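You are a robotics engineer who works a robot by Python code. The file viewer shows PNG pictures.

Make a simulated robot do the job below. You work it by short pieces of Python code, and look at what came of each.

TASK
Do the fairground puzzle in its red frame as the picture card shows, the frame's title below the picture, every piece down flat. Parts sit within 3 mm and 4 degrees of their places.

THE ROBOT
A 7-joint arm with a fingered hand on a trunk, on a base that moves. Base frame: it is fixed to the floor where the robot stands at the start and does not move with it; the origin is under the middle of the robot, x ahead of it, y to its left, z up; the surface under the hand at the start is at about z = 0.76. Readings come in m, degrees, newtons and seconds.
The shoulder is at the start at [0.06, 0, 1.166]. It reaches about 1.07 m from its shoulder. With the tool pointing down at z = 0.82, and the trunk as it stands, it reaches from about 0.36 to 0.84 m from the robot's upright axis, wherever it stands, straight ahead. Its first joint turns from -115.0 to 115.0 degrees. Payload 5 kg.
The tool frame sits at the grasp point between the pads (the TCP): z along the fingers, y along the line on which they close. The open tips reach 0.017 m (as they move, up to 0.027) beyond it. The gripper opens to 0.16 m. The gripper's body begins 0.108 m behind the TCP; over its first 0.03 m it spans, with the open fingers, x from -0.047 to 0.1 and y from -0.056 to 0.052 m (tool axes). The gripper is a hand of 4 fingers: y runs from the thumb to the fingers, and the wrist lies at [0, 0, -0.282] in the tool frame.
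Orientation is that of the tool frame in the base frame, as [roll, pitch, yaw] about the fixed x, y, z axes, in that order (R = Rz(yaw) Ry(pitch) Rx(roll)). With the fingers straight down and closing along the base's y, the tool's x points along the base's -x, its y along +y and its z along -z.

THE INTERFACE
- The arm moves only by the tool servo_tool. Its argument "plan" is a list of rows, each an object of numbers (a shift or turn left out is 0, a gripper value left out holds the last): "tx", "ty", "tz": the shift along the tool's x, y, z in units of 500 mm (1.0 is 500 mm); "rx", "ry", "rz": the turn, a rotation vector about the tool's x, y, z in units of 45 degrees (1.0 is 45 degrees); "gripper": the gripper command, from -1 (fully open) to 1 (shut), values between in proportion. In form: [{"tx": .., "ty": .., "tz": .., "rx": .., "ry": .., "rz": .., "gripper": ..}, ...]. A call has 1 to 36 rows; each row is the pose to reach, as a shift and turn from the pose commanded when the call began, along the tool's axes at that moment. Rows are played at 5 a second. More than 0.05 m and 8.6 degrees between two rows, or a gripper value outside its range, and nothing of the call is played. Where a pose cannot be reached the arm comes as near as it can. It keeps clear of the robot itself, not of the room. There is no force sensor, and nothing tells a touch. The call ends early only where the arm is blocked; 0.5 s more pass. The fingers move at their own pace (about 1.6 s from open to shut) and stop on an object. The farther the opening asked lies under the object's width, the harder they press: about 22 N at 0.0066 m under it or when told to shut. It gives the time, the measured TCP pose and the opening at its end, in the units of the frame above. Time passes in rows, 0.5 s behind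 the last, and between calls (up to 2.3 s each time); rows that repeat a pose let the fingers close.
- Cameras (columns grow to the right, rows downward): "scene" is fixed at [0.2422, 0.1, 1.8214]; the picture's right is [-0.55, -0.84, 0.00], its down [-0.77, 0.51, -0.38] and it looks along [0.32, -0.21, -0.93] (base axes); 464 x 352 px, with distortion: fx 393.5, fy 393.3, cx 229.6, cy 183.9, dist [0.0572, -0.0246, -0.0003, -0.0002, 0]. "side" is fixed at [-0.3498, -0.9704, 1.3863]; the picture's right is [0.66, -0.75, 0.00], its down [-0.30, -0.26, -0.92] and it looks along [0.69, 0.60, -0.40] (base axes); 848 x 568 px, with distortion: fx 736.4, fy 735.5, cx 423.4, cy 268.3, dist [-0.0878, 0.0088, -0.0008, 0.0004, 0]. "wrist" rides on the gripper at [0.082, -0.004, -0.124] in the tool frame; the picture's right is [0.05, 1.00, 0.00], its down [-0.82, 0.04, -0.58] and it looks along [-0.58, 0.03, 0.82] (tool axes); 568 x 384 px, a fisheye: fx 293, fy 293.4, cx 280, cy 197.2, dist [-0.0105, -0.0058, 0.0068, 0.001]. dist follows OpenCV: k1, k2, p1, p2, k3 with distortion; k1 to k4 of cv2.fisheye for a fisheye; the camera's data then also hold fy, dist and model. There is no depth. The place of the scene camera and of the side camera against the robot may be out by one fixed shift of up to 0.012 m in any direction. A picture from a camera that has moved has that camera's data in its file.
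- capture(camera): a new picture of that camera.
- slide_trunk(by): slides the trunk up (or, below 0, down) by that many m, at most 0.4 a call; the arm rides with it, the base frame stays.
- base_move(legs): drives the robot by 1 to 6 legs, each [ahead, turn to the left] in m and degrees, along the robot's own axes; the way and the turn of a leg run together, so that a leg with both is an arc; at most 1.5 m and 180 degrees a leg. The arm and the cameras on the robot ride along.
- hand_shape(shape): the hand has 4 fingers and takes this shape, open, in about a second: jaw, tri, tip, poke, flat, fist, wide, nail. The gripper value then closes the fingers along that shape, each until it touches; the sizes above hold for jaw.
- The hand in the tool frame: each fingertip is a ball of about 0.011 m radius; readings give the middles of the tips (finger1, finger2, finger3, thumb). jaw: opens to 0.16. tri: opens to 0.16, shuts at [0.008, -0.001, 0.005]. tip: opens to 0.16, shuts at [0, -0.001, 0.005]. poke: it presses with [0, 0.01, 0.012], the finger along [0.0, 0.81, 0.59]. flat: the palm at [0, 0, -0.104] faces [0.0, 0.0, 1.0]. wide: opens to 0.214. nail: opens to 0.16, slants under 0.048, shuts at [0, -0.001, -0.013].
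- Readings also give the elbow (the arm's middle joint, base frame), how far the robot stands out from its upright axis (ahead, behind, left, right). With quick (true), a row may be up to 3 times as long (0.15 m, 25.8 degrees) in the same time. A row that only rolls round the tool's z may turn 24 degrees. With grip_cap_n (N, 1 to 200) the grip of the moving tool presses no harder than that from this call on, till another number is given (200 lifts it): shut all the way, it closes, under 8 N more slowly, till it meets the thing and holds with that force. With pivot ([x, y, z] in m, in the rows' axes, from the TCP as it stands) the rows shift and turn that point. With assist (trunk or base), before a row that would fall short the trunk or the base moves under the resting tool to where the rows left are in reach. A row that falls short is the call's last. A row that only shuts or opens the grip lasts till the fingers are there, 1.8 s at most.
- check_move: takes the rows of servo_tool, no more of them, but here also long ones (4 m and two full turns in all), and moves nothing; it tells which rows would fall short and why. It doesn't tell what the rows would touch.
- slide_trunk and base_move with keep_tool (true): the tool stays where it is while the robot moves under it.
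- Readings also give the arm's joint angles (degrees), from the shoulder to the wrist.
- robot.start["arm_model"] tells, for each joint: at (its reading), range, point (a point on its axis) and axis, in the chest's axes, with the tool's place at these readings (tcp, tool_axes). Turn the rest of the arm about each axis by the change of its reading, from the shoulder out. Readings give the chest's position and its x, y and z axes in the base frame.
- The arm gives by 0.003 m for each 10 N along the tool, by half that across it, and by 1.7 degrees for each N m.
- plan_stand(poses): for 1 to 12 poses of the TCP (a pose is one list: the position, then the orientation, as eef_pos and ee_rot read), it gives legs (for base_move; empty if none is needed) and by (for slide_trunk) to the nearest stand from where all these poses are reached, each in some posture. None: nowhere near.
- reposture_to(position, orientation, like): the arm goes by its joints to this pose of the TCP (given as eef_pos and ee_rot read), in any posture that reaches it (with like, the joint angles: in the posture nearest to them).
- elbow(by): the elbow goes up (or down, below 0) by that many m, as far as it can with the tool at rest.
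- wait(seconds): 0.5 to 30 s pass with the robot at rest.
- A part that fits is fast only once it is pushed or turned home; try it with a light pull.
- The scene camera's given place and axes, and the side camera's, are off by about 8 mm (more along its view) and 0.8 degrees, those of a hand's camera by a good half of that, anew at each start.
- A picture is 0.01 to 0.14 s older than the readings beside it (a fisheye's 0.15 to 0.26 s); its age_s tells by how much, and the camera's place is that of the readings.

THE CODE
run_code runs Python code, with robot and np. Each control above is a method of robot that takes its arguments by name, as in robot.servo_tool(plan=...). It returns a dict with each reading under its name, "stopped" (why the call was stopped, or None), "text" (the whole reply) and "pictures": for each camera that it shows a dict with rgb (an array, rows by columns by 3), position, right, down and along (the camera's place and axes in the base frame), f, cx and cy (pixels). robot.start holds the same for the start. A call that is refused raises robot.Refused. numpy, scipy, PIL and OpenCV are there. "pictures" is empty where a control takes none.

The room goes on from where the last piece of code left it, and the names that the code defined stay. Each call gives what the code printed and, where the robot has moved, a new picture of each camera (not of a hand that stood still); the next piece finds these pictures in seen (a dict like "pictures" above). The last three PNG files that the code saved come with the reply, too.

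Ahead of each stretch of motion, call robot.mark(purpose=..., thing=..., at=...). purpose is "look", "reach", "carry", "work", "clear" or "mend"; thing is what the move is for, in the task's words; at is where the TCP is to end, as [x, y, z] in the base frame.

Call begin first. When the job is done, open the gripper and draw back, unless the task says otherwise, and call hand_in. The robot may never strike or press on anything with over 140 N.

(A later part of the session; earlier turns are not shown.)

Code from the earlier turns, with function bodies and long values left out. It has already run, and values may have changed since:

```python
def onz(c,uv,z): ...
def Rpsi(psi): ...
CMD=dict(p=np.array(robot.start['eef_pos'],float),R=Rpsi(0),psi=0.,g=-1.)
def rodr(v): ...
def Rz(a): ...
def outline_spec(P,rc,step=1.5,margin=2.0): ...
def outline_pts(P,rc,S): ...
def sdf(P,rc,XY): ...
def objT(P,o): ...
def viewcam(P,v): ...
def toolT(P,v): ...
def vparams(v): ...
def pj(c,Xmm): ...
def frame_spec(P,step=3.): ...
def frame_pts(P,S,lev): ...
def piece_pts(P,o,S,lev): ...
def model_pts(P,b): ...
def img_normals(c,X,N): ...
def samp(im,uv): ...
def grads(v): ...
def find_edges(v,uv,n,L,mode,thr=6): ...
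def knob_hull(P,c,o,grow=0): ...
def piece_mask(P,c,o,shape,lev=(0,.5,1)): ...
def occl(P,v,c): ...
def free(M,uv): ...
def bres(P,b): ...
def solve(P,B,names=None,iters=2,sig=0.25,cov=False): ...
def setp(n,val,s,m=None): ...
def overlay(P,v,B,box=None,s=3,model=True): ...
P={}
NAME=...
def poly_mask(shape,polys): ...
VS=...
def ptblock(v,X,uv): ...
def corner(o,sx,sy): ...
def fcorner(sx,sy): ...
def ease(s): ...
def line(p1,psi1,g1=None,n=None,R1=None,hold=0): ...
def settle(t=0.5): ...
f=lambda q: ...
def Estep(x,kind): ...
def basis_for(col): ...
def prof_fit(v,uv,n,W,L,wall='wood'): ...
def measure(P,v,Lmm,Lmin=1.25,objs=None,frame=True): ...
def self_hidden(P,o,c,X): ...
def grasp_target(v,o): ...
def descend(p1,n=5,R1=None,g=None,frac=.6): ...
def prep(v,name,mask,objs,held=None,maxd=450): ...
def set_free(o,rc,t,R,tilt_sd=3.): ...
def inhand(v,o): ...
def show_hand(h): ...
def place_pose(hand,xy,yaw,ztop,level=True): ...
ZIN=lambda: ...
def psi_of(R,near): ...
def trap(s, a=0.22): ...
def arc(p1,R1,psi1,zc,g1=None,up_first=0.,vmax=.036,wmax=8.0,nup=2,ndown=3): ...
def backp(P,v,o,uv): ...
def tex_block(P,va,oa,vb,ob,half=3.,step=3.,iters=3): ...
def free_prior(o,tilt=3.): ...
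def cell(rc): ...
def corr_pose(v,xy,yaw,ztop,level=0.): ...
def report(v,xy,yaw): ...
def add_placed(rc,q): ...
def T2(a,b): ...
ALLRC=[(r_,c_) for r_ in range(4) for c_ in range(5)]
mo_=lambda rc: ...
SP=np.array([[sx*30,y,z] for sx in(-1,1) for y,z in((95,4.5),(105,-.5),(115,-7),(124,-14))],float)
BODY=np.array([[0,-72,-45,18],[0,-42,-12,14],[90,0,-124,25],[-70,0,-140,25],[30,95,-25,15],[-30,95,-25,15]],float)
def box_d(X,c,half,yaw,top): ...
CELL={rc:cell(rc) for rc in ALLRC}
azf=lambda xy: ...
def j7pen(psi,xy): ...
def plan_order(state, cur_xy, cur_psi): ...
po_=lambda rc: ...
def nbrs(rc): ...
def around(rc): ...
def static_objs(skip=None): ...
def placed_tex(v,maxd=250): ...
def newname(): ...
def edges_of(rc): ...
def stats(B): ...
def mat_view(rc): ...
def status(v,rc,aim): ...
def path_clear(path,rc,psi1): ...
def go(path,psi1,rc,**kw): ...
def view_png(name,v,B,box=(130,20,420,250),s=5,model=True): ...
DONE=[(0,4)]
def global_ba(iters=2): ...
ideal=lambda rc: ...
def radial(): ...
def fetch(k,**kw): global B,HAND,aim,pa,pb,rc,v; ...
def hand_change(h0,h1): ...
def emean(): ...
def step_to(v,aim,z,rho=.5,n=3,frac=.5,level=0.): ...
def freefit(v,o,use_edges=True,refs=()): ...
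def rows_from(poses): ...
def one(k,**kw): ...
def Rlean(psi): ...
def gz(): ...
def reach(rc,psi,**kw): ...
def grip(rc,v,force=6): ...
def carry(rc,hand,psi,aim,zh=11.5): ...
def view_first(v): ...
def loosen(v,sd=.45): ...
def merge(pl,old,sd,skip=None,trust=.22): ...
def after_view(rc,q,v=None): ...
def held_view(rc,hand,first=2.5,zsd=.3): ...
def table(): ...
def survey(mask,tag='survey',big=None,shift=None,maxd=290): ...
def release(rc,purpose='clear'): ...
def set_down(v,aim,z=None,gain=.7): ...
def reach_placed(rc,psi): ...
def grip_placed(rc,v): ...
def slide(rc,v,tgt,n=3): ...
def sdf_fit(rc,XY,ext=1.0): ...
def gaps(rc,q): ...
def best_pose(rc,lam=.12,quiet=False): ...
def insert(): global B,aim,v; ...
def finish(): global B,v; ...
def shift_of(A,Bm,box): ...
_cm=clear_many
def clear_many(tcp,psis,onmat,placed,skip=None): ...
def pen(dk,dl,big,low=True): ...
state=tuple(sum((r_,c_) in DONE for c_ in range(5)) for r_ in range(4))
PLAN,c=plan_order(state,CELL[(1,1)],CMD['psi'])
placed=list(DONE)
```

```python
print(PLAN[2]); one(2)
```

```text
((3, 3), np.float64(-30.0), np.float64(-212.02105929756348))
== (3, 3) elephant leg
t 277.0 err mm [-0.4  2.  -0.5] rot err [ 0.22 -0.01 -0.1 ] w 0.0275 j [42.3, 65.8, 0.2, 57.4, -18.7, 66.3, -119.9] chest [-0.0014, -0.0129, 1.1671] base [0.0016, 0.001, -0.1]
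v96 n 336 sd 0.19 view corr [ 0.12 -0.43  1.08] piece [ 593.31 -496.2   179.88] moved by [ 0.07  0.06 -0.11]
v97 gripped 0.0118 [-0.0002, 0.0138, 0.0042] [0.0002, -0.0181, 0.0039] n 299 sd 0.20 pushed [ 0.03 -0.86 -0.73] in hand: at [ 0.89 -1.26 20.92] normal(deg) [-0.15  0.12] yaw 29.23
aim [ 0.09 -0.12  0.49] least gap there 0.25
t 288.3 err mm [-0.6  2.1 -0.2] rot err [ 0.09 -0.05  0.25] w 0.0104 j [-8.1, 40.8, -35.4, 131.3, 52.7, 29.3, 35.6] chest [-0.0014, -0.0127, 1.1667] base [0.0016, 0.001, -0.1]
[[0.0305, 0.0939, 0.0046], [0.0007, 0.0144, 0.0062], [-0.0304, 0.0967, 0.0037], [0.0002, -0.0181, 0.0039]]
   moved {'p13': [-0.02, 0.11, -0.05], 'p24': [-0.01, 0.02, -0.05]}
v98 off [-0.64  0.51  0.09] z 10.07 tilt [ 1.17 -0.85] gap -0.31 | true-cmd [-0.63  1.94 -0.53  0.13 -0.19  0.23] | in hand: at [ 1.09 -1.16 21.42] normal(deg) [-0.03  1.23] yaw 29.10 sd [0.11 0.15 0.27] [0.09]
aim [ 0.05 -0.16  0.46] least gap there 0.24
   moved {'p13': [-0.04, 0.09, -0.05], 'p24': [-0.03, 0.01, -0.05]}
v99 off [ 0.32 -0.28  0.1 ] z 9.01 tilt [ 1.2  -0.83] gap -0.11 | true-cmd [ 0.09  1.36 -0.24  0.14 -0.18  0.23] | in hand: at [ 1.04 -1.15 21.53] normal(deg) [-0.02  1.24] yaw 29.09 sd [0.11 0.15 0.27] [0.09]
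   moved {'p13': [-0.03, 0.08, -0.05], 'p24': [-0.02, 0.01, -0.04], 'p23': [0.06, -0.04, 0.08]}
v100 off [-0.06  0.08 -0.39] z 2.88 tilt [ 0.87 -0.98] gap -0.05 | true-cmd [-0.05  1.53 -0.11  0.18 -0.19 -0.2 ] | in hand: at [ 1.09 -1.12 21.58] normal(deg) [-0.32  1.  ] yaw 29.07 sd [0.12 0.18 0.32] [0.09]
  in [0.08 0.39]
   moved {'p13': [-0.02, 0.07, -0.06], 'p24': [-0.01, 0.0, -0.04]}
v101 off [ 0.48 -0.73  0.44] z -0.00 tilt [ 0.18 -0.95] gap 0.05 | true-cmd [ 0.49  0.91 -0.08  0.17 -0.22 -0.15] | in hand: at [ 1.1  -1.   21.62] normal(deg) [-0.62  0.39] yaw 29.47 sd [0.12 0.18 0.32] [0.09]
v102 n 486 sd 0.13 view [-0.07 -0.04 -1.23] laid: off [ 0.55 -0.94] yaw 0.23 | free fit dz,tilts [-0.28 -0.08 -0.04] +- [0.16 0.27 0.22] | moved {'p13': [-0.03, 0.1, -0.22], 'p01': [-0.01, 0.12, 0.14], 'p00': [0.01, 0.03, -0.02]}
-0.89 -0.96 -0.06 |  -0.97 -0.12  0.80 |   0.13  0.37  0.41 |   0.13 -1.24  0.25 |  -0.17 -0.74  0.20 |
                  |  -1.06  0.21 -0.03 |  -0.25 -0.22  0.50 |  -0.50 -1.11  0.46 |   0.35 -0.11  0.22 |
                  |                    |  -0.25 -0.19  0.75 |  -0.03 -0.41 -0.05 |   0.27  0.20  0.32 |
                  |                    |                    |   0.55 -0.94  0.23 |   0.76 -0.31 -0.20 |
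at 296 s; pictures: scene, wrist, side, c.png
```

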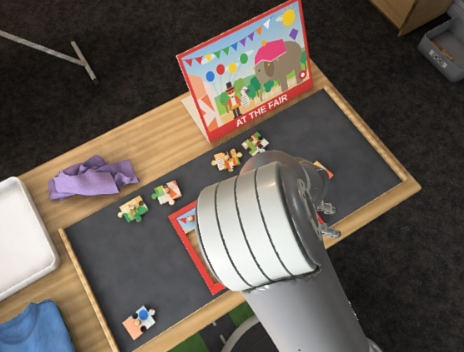

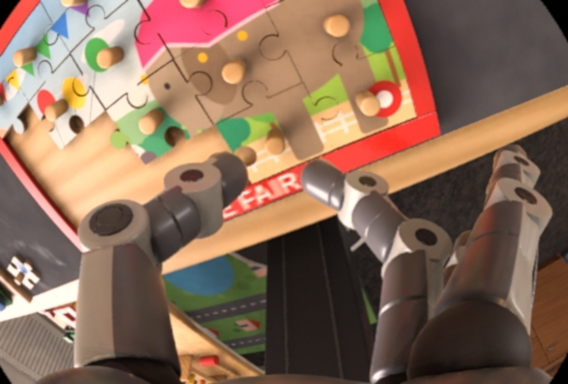

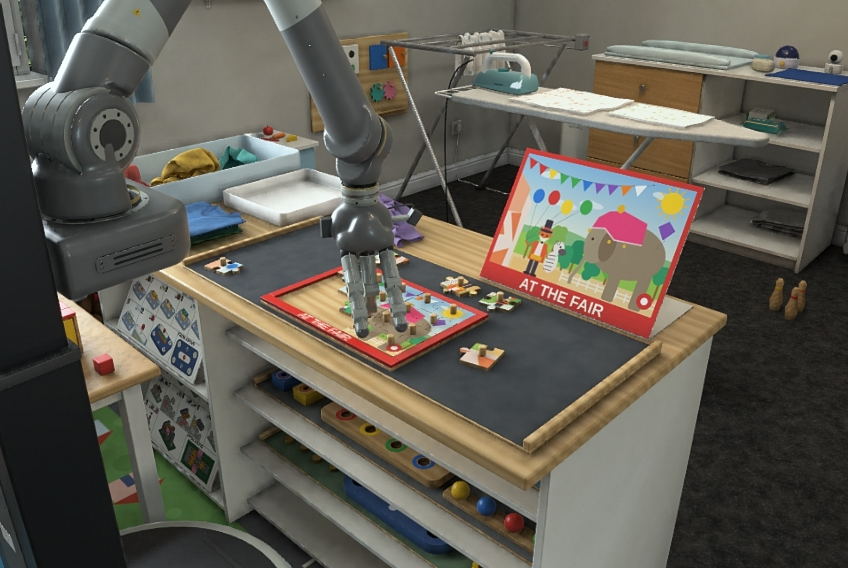

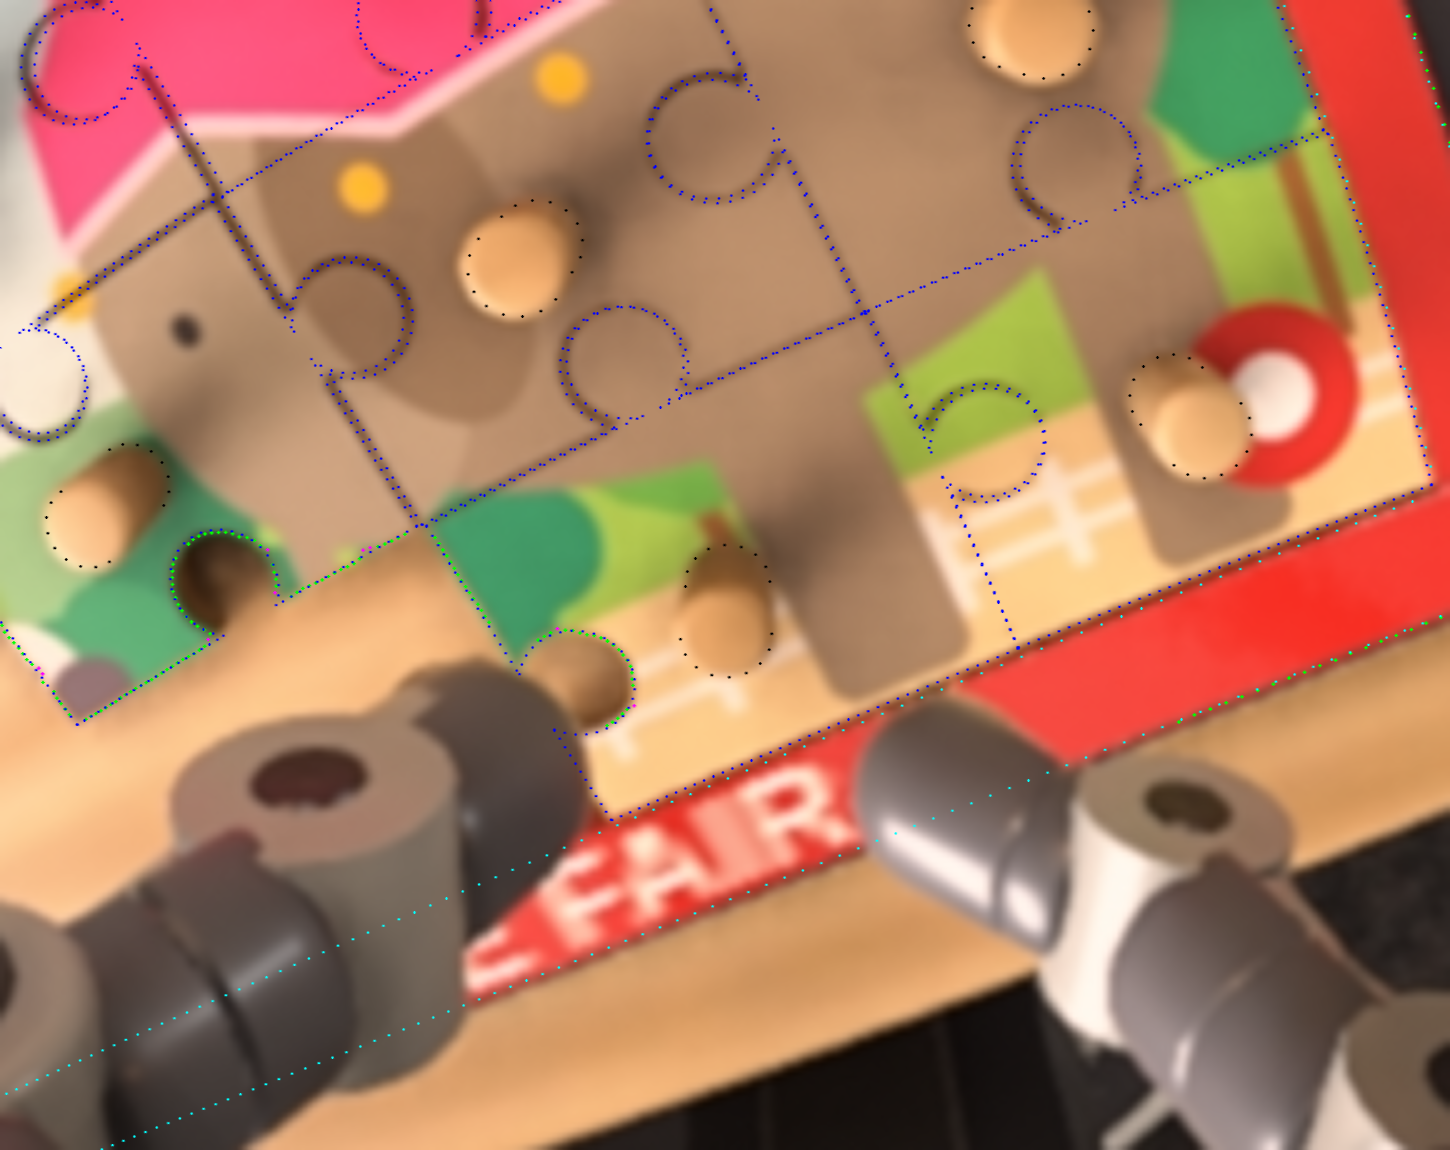

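```python
print(PLAN[3]); one(3)
```

```text
((2, 1), np.float64(-198.0), np.float64(-28.431484736320385))
== (2, 1) ringmaster head
t 299.2 err mm [-0.2  1.8  1.6] rot err [-0.13 -0.06 -0.1 ] w 0.0267 j [0.4, 64.4, -38.4, 74.5, 24.6, 64.5, 43.9] chest [-0.0014, -0.0127, 1.1667] base [0.0016, 0.001, -0.1]
v103 n 640 sd 0.17 view corr [ 0.63 -0.39  0.35] piece [ 675.07 -270.05  188.1 ] moved by [ 0.24  0.27 -0.36]
v104 gripped 0.0107 [-0.0003, 0.014, 0.0068] [-0.0008, -0.0185, 0.0034] n 626 sd 0.21 pushed [-0.33  0.11 -0.28] in hand: at [-0.2   0.09 20.84] normal(deg) [ 0.02 -0.06] yaw -154.26
aim [-1.04  0.13  0.19] least gap there 0.67
t 310.1 err mm [-0.8  0.3  0.7] rot err [0.05 0.09 0.16] w 0.0109 j [6.2, 36.0, 1.4, 127.2, -9.4, 19.5, -68.0] chest [-0.0014, -0.0127, 1.1671] base [0.0016, 0.001, -0.1]
[[0.0298, 0.0961, 0.0046], [-0.0003, 0.014, 0.0068], [-0.0305, 0.0937, 0.0055], [-0.0001, -0.0167, 0.0042]]
   moved {'p11': [-0.02, -0.04, 0.02]}
v105 off [-0.36 -0.53 -0.59] z 10.85 tilt [-0.39 -0.08] gap -0.02 | true-cmd [-0.24  0.74 -0.16  0.14  0.07  0.13] | in hand: at [-0.31  0.12 20.93] normal(deg) [0.38 0.4 ] yaw -154.99 sd [0.12 0.19 0.31] [0.08]
aim [-1.04  0.12  0.18] least gap there 0.65
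   moved {'p11': [-0.02, -0.03, 0.05]}
v106 off [ 0.37  0.04 -0.09] z 8.84 tilt [-0.38 -0.12] gap 0.48 | true-cmd [0.29 0.95 0.56 0.22 0.06 0.04] | in hand: at [-0.33  0.13 20.97] normal(deg) [0.43 0.44] yaw -154.99 sd [0.12 0.19 0.32] [0.08]
   moved {'p13': [0.04, 0.04, -0.0], 'p11': [0.01, -0.02, 0.11]}
v107 off [ 0.49  0.04 -0.14] z 3.69 tilt [-0.38 -0.11] gap 0.34 | true-cmd [ 0.71  1.02  1.3   0.22  0.09 -0.07] | in hand: at [-0.33  0.12 20.97] normal(deg) [0.45 0.45] yaw -155.02 sd [0.15 0.24 0.41] [0.09]
  in [0.01 0.02]
   moved {'p13': [0.02, 0.04, 0.01], 'p11': [-0.01, -0.01, 0.41]}
v108 off [-0.46 -0.02  0.06] z 0.09 tilt [-0.35 -0.13] gap 0.02 | true-cmd [ 0.3   0.98  1.36  0.24  0.07 -0.01] | in hand: at [-0.31  0.11 20.92] normal(deg) [0.45 0.43] yaw -155.04 sd [0.15 0.24 0.45] [0.09]
v109 n 801 sd 0.17 view [ 0.11 -1.16 -0.26] laid: off [-0.72 -0.05] yaw 0.01 | free fit dz,tilts [-0.38 -0.1  -0.2 ] +- [0.13 0.19 0.15] | moved {'p23': [0.11, -0.03, -0.0], 'p34': [0.19, -0.04, 0.09]}
-0.92 -1.05  0.02 |  -0.94 -0.03  0.50 |   0.17  0.34  0.38 |   0.13 -1.24  0.25 |  -0.17 -0.74  0.20 |
                  |  -1.07  0.16  0.54 |  -0.28 -0.17  0.31 |  -0.44 -1.03  0.47 |   0.35 -0.11  0.22 |
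                  |  -0.72 -0.05  0.01 |  -0.22 -0.18  0.89 |   0.08 -0.44 -0.05 |   0.27  0.20  0.32 |
                  |                    |                    |   0.72 -0.95  0.33 |   0.95 -0.35 -0.11 |
at 317 s; pictures: scene, wrist, side, c.png
```

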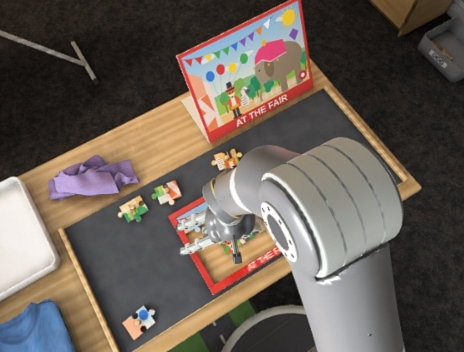

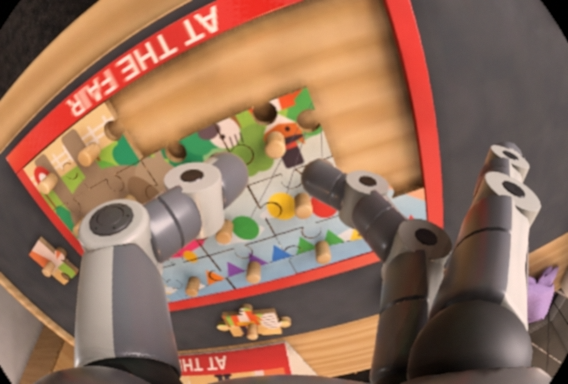

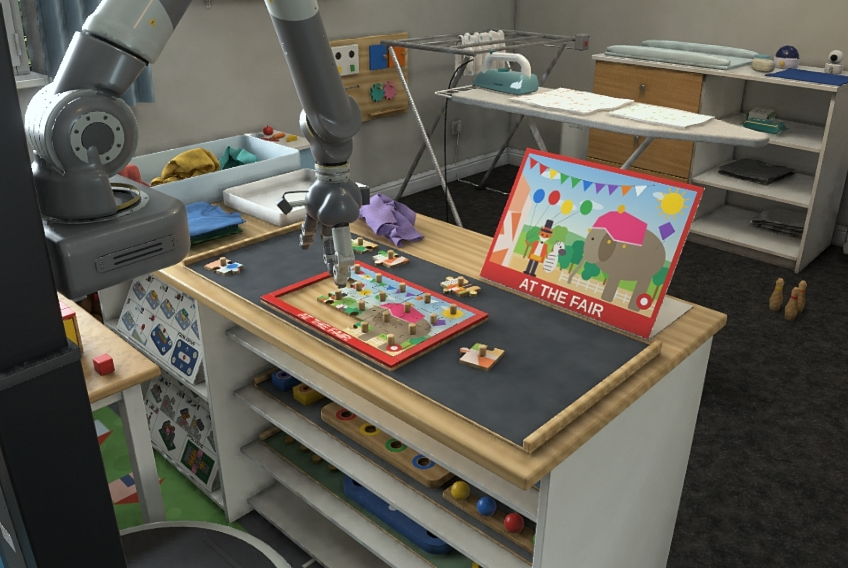

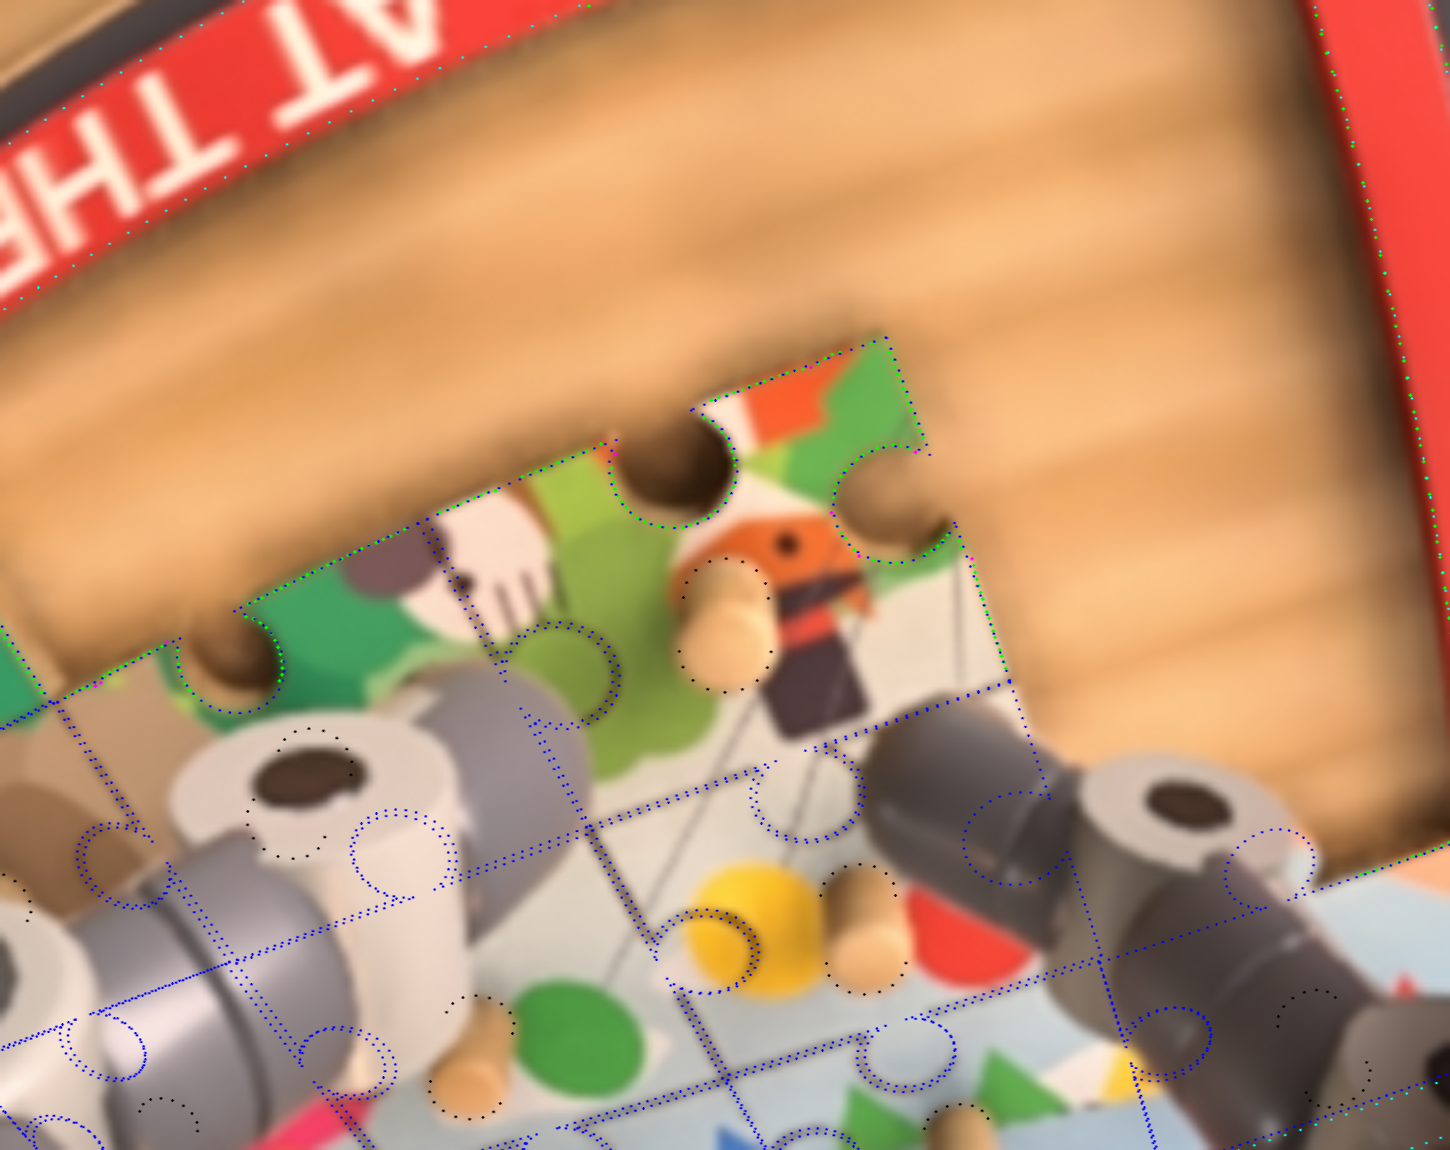

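```python
print(PLAN[4]); one(4)
```

```text
((1, 0), np.float64(-99.0), np.float64(-107.25429008627287))
== (1, 0) blue balloon
t 320.5 err mm [-0.6 -1.   1.5] rot err [ 0.08 -0.11 -0.  ] w 0.0261 j [-51.7, 39.3, -17.6, 120.0, 18.6, 28.5, 15.8] chest [0.0002, -0.0136, 1.1677] base [0.0016, 0.001, -0.1]
v110 n 371 sd 0.14 view corr [ 0.57  0.86 -0.9 ] piece [425.55 256.94   6.13] moved by [ 0.06  0.03 -0.  ]
v111 gripped 0.0147 [0.0009, 0.0135, 0.0048] [0.0001, -0.0194, 0.0031] n 335 sd 0.16 pushed [-2.54  0.68  0.58] in hand: at [ 0.33 -1.61 20.43] normal(deg) [-0.1   0.04] yaw -74.43
aim [-0.77 -0.21 -0.39] least gap there 0.11
t 327.7 err mm [0.  3.4 0.8] rot err [ 0.19 -0.06 -0.02] w 0.0147 j [-18.4, 41.4, -17.4, 117.4, 19.5, 28.8, -8.6] chest [0.0001, -0.0135, 1.1677] base [0.0016, 0.001, -0.1]
[[0.0305, 0.094, 0.0048], [0.0009, 0.0135, 0.0048], [-0.0302, 0.1062, 0.0003], [0.0001, -0.0194, 0.0031]]
   moved {'p00': [0.03, 0.16, -0.03], 'p11': [-0.01, 0.07, -0.02]}
v112 off [-0.69  0.99  0.01] z 10.78 tilt [0.17 0.68] gap -0.66 | true-cmd [-0.4   2.28 -0.01  0.3  -0.02 -0.03] | in hand: at [ 0.2  -1.68 20.74] normal(deg) [0.34 0.62] yaw -74.39 sd [0.08 0.19 0.15] [0.07]
aim [-0.77 -0.1  -0.38] least gap there 0.17
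   moved {'p11': [-0.02, 0.05, -0.03]}
v113 off [ 0.19  0.46 -0.11] z 9.04 tilt [0.13 1.17] gap -0.16 | true-cmd [-0.    2.26  0.72  0.3  -0.03 -0.03] | in hand: at [ 0.17 -1.62 20.81] normal(deg) [0.54 1.09] yaw -74.50 sd [0.08 0.19 0.15] [0.07]
   moved {'p11': [-0.0, 0.05, -0.15]}
v114 off [ 0.14 -0.28  0.07] z 2.30 tilt [-0.38  0.54] gap 0.06 | true-cmd [ 0.2   1.67 -0.02  0.29 -0.01 -0.13] | in hand: at [ 0.21 -1.7  20.7 ] normal(deg) [0.8  0.31] yaw -74.31 sd [0.1  0.33 0.22] [0.06]
  in [0.14 0.82]
   moved {'p11': [0.01, 0.01, -0.55]}
v115 off [-0.3  -0.05 -0.23] z -0.09 tilt [-0.74  0.29] gap 0.20 | true-cmd [-0.05  1.86 -0.21  0.25 -0.06 -0.34] | in hand: at [-0.05 -1.59 20.7 ] normal(deg) [1.05 0.02] yaw -74.23 sd [0.11 0.35 0.22] [0.06]
v116 n 609 sd 0.17 view [-1.01 -0.19 -0.77] laid: off [0.05 0.01] yaw -0.32 | free fit dz,tilts [ 0.16 -0.21 -0.58] +- [0.34 0.23 0.4 ] | moved {'p02': [-0.1, 0.16, 0.15], 'p00': [0.06, 0.05, -0.17], 'p33': [-0.02, -0.01, -0.02]}
-0.74 -0.62 -0.27 |  -0.94 -0.04  0.50 |   0.11  0.52  0.49 |   0.13 -1.24  0.25 |  -0.17 -0.74  0.20 |
 0.05  0.01 -0.32 |  -1.03  0.32 -0.32 |  -0.30 -0.14  0.50 |  -0.44 -1.03  0.47 |   0.35 -0.11  0.22 |
                  |  -0.84  0.11 -0.10 |  -0.52 -0.23  0.84 |   0.08 -0.44 -0.05 |   0.27  0.20  0.32 |
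                  |                    |                    |   0.68 -1.00  0.30 |   0.95 -0.35 -0.11 |
at 334 s; pictures: scene, wrist, side, c.png
```

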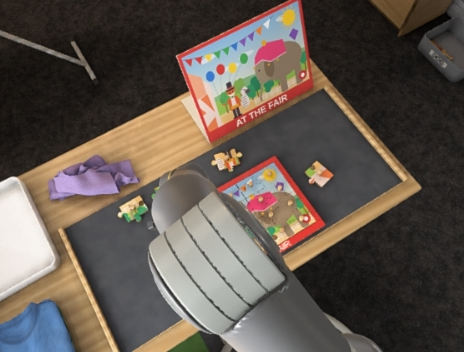

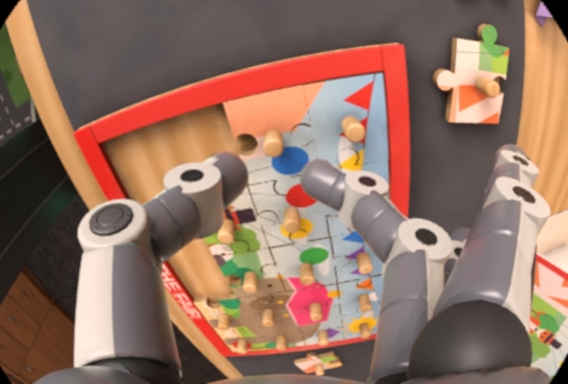

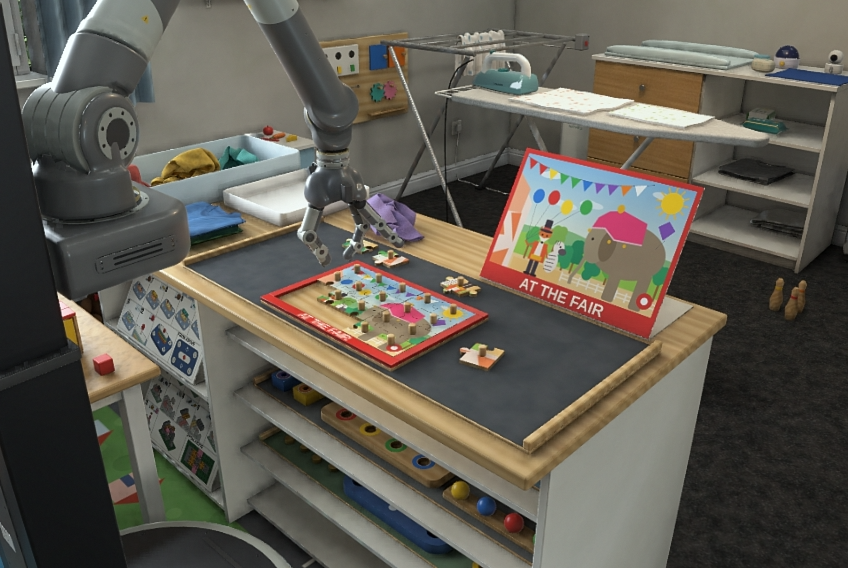

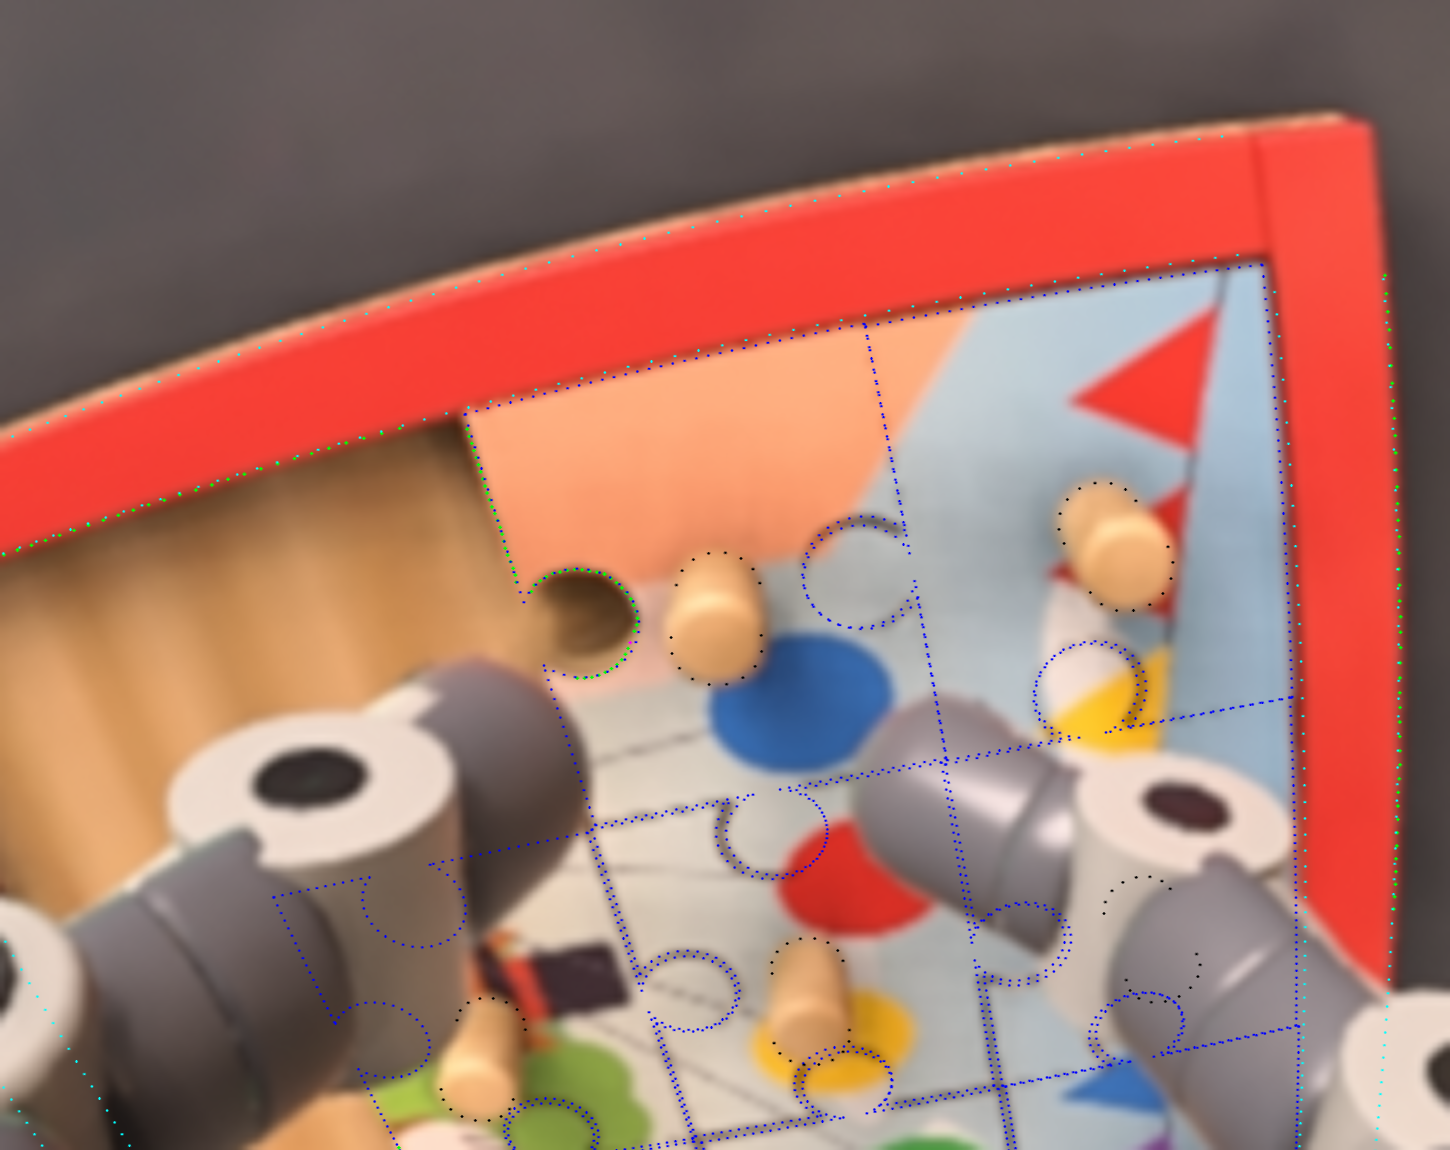

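```python
print(PLAN[5]); one(5)
```

```text
((3, 2), np.float64(-186.0), np.float64(-7.5945873486442395))
== (3, 2) trunk and fence
t 338.0 err mm [-0.2  2.3  0.9] rot err [-0.01 -0.1  -0.1 ] w 0.0269 j [-36.6, 64.0, -39.9, 78.3, 27.6, 63.1, 65.2] chest [-0.0001, -0.0137, 1.1673] base [0.0016, 0.001, -0.1]
v117 n 588 sd 0.16 view corr [ 0.22 -0.11 -0.29] piece [696.69 126.48 179.33] moved by [-0.42  0.1  -0.67]
v118 gripped 0.0148 [-0.0004, 0.0133, 0.0052] [0.0006, -0.0194, 0.0029] n 437 sd 0.19 pushed [0.71 1.5  2.01] in hand: at [ 1.16 -1.32 21.19] normal(deg) [0.16 0.1 ] yaw -172.64
aim [-0.2  -0.43  0.42] least gap there 0.37
t 349.5 err mm [0.1 2.7 1.8] rot err [0.03 0.2  0.15] w 0.0148 j [18.1, 33.4, 3.4, 133.9, -15.1, 15.0, -89.0] chest [-0.0001, -0.0139, 1.1674] base [0.0016, 0.001, -0.1]
[[0.0297, 0.0961, 0.0036], [-0.0004, 0.0133, 0.0052], [-0.0301, 0.0966, 0.0041], [0.0006, -0.0194, 0.0029]]
   moved {'p11': [0.51, 0.0, -0.04]}
v119 off [ 0.35 -0.38  0.6 ] z 12.24 tilt [-1.06  1.13] gap 0.17 | true-cmd [ 0.63  1.11  1.33 -0.01  0.15  0.19] | in hand: at [ 1.16 -1.51 21.38] normal(deg) [-0.8   1.19] yaw -172.23 sd [0.09 0.17 0.32] [0.04]
aim [-0.2  -0.37  0.38] least gap there 0.39
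   moved {'p13': [0.03, -0.1, 0.54], 'p11': [0.06, 0.06, -0.04]}
v120 off [ 0.37 -0.79  0.16] z 8.62 tilt [-0.93  0.6 ] gap 0.08 | true-cmd [0.73 0.38 0.4  0.08 0.14 0.19] | in hand: at [ 1.11 -1.5  21.39] normal(deg) [-0.29  1.07] yaw -172.22 sd [0.08 0.16 0.3 ] [0.04]
   moved {'p13': [0.06, -0.09, 0.07], 'p22': [0.05, 0.02, 0.03], 'p33': [-0.13, 0.03, 0.12]}
v121 off [-0.22 -0.32 -0.57] z 2.56 tilt [-0.63 -0.03] gap 0.04 | true-cmd [ 0.21  0.24 -0.01  0.09  0.14  0.3 ] | in hand: at [ 0.97 -1.4  21.28] normal(deg) [0.29 0.69] yaw -172.96 sd [0.1  0.21 0.46] [0.04]
  in [0.2  0.69]
v122 off [0.28 0.03 0.69] z -0.29 tilt [-0.    0.76] gap -0.13 | true-cmd [ 0.81  0.43 -0.45  0.09  0.16 -0.01] | in hand: at [ 1.23 -1.31 21.13] normal(deg) [-0.58  0.19] yaw -172.06 sd [0.11 0.24 0.55] [0.04]
v123 n 537 sd 0.13 view [ 0.3  -0.06 -1.51] laid: off [-0.1  -0.15] yaw 0.31 | free fit dz,tilts [-0.09 -0.15  0.08] +- [0.14 0.22 0.2 ] | moved {'p11': [0.14, -0.02, -0.04], 'p21': [-0.02, -0.03, -0.02], 'p10': [-0.02, 0.0, 0.01]}
-0.74 -0.62 -0.27 |  -0.94 -0.04  0.50 |   0.11  0.52  0.49 |   0.13 -1.24  0.25 |  -0.17 -0.74  0.20 |
 0.03  0.01 -0.31 |  -0.40  0.37 -0.46 |  -0.31 -0.25  0.63 |  -0.43 -1.39  1.03 |   0.35 -0.11  0.22 |
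                  |  -1.06 -0.06 -0.17 |  -0.28  0.02  0.92 |   0.08 -0.44 -0.05 |   0.43 -0.08  0.48 |
                  |                    |  -0.10 -0.15  0.31 |   0.34 -0.86  0.50 |   0.80 -0.33 -0.20 |
at 356 s; pictures: scene, wrist, side, c.png
```

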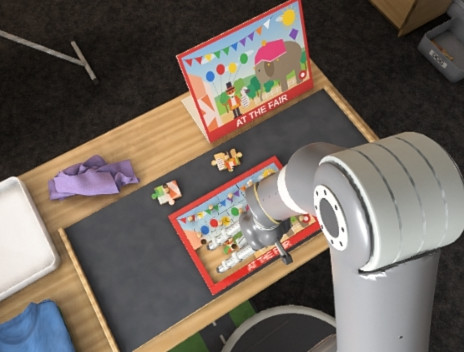

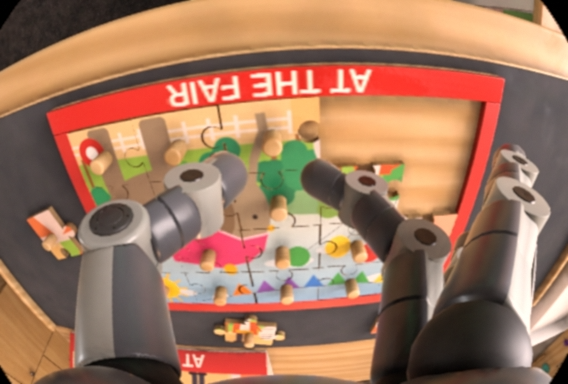

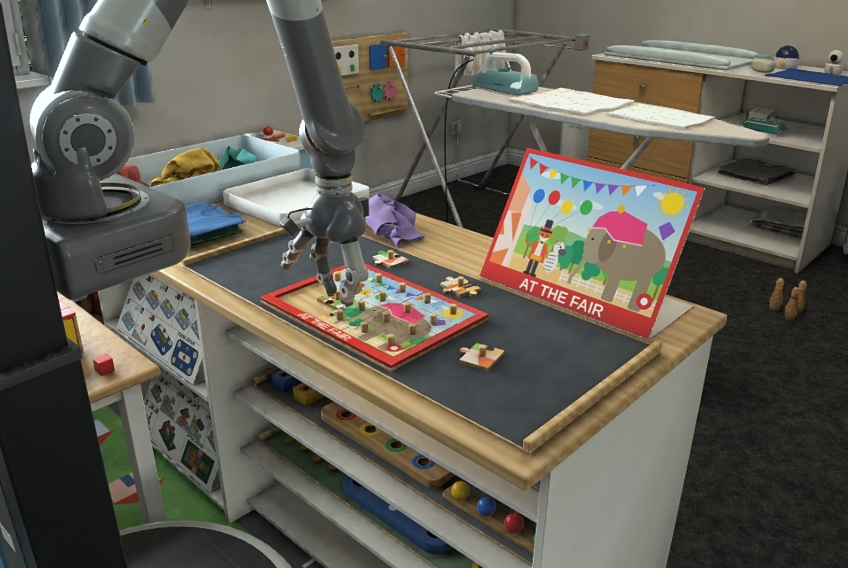

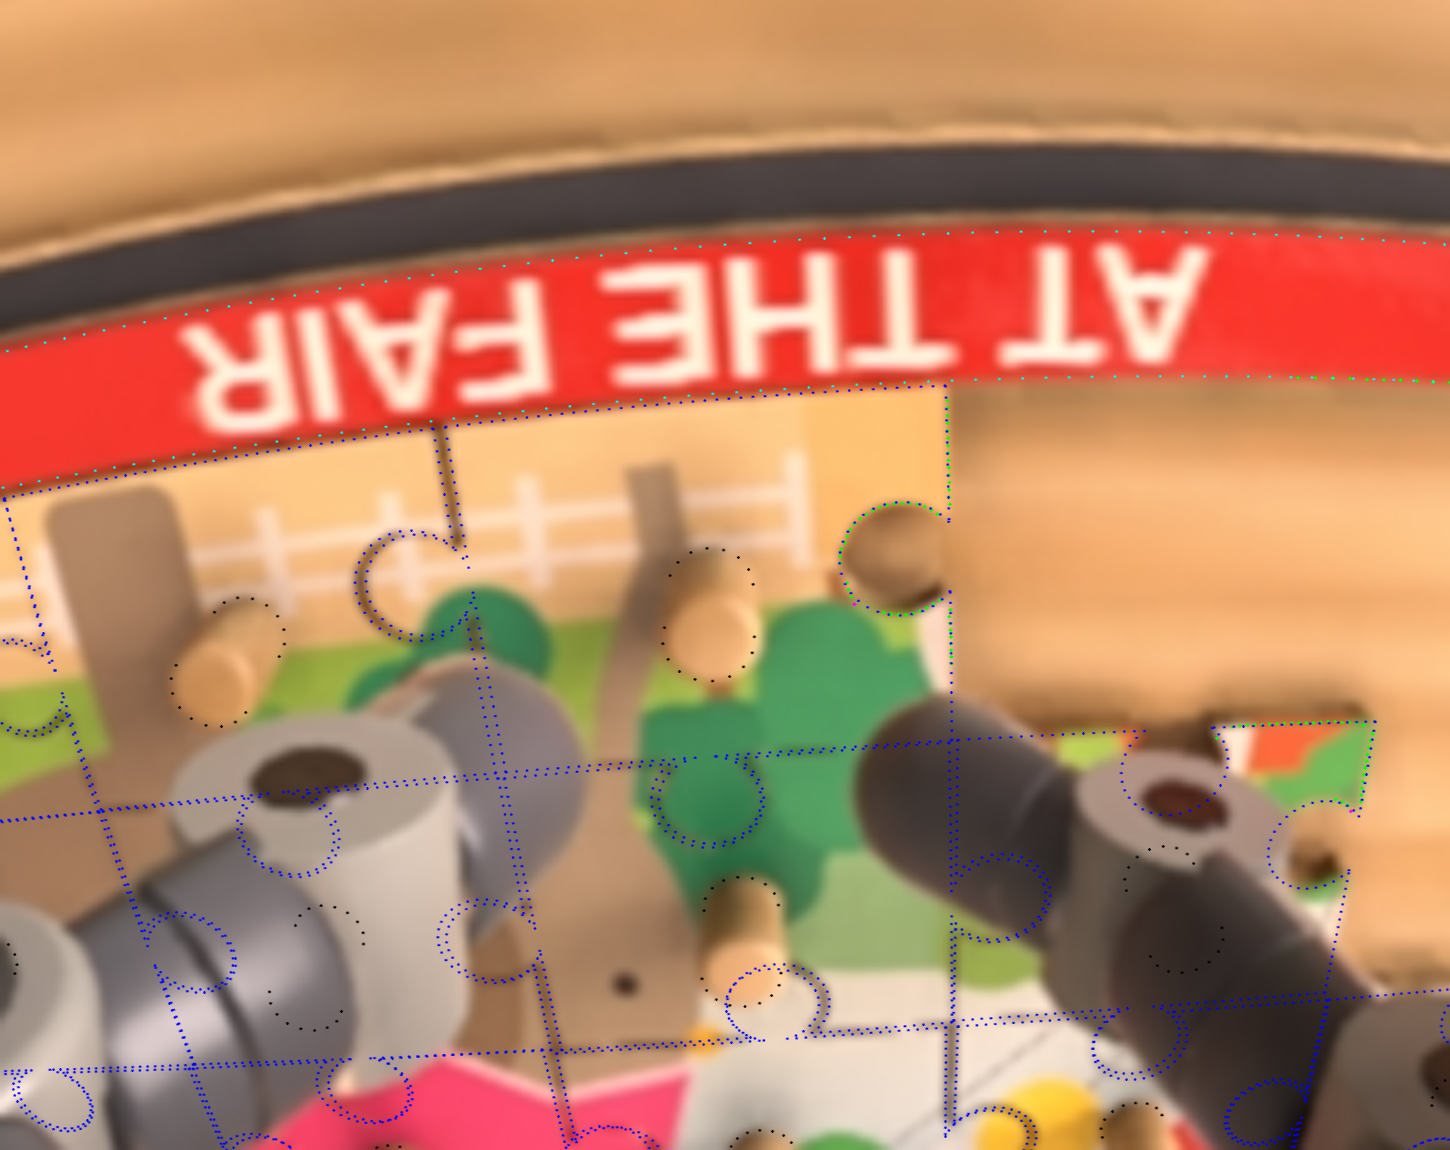

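```python
print(PLAN[6]); one(6)
```

```text
((3, 1), np.float64(-15.0), np.float64(-182.63339842489867))
== (3, 1) ringmaster legs
t 358.9 err mm [ 0.6  2.9 -0. ] rot err [ 0.15  0.17 -0.2 ] w 0.0258 j [17.2, 54.6, 4.4, 81.4, -19.7, 51.4, -98.6] chest [-0.0001, -0.0139, 1.1669] base [0.0016, 0.001, -0.1]
v124 n 508 sd 0.16 view corr [-0.48 -1.17 -0.01] piece [ 678.68 -172.11  165.4 ] moved by [-0.36  0.24  0.27]
v125 gripped 0.0155 [0.0002, 0.0135, 0.0049] [-0.0004, -0.0183, 0.0031] n 446 sd 0.15 pushed [-0.36 -1.5   0.46] in hand: at [ 0.34 -0.78 20.15] normal(deg) [ 0.06 -0.13] yaw 1.03
aim [-0.45  0.03 -0.08] least gap there 0.29
t 369.1 err mm [-0.1  1.3  1.4] rot err [ 0.09 -0.21 -0.07] w 0.014 j [-19.8, 36.8, -26.6, 135.8, 51.6, 20.9, 30.6] chest [0.0001, -0.0135, 1.1682] base [0.0016, 0.001, -0.1]
[[0.03, 0.0954, 0.0043], [0.0002, 0.0135, 0.0049], [-0.03, 0.0947, 0.0042], [-0.0004, -0.0183, 0.0031]]
   moved {'p13': [0.01, 0.03, -0.08], 'p24': [-0.06, 0.02, 0.15], 'p22': [0.03, 0.03, -0.12]}
v126 off [-0.67 -0.1   0.18] z 10.45 tilt [ 0.69 -0.14] gap -0.35 | true-cmd [-0.69  1.09 -0.35  0.22 -0.24 -0.04] | in hand: at [ 0.48 -0.82 20.45] normal(deg) [0.13 0.47] yaw 1.25 sd [0.1  0.11 0.18] [0.1]
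aim [-0.44  0.   -0.02] least gap there 0.34
   moved {'p13': [0.01, 0.03, -0.08]}
v127 off [-0.48 -0.12  0.14] z 8.15 tilt [ 0.72 -0.19] gap -0.16 | true-cmd [-0.75  0.96 -0.43  0.27 -0.25  0.1 ] | in hand: at [ 0.48 -0.82 20.46] normal(deg) [0.09 0.45] yaw 1.26 sd [0.12 0.11 0.18] [0.11]
   moved {'p11': [-0.0, -0.03, 0.01]}
v128 off [ 0.38  0.15 -0.02] z 2.63 tilt [ 0.67 -0.28] gap 0.01 | true-cmd [-0.16  1.18 -0.49  0.25 -0.27  0.18] | in hand: at [ 0.51 -0.8  20.46] normal(deg) [0.02 0.42] yaw 1.13 sd [0.12 0.12 0.19] [0.12]
  in [0.04 0.08]
   moved {'p11': [-0.0, -0.03, 0.01], 'p21': [0.09, 0.07, -0.04]}
v129 off [ 0.29  0.57 -0.02] z 0.80 tilt [ 0.64 -0.07] gap -0.33 | true-cmd [ 0.27  1.71 -0.06  0.26 -0.2   0.15] | in hand: at [ 0.49 -0.79 20.43] normal(deg) [0.16 0.37] yaw 1.09 sd [0.12 0.12 0.19] [0.12]
v130 n 339 sd 0.14 view [ 0.38  0.97 -0.08] laid: off [-0.48  1.28] yaw 0.00 | free fit dz,tilts [ 0.17  0.   -0.09] +- [0.13 0.15 0.2 ] | moved {'p13': [0.05, 0.12, -0.17], 'p24': [-0.07, 0.08, 0.23], 'p11': [-0.03, 0.0, 0.01], 'p34': [-0.02, 0.05, -0.0], 'p21': [0.13, 0.19, -0.17]}
-0.74 -0.62 -0.27 |  -0.94 -0.04  0.50 |   0.11  0.52  0.49 |   0.13 -1.24  0.25 |  -0.17 -0.74  0.20 |
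-0.07  0.26 -0.08 |  -0.43  0.32 -0.44 |  -0.28 -0.15  0.65 |  -0.37 -1.20  0.70 |   0.35 -0.11  0.22 |
                  |  -0.74  0.23 -0.20 |  -0.19  0.11  0.65 |   0.23 -0.43  0.06 |   0.28 -0.01  0.92 |
                  |  -0.48  1.28  0.00 |  -0.04 -0.09  0.42 |   0.42 -0.86  0.56 |   0.77 -0.28 -0.20 |
at 376 s; pictures: scene, wrist, side, c.png
```

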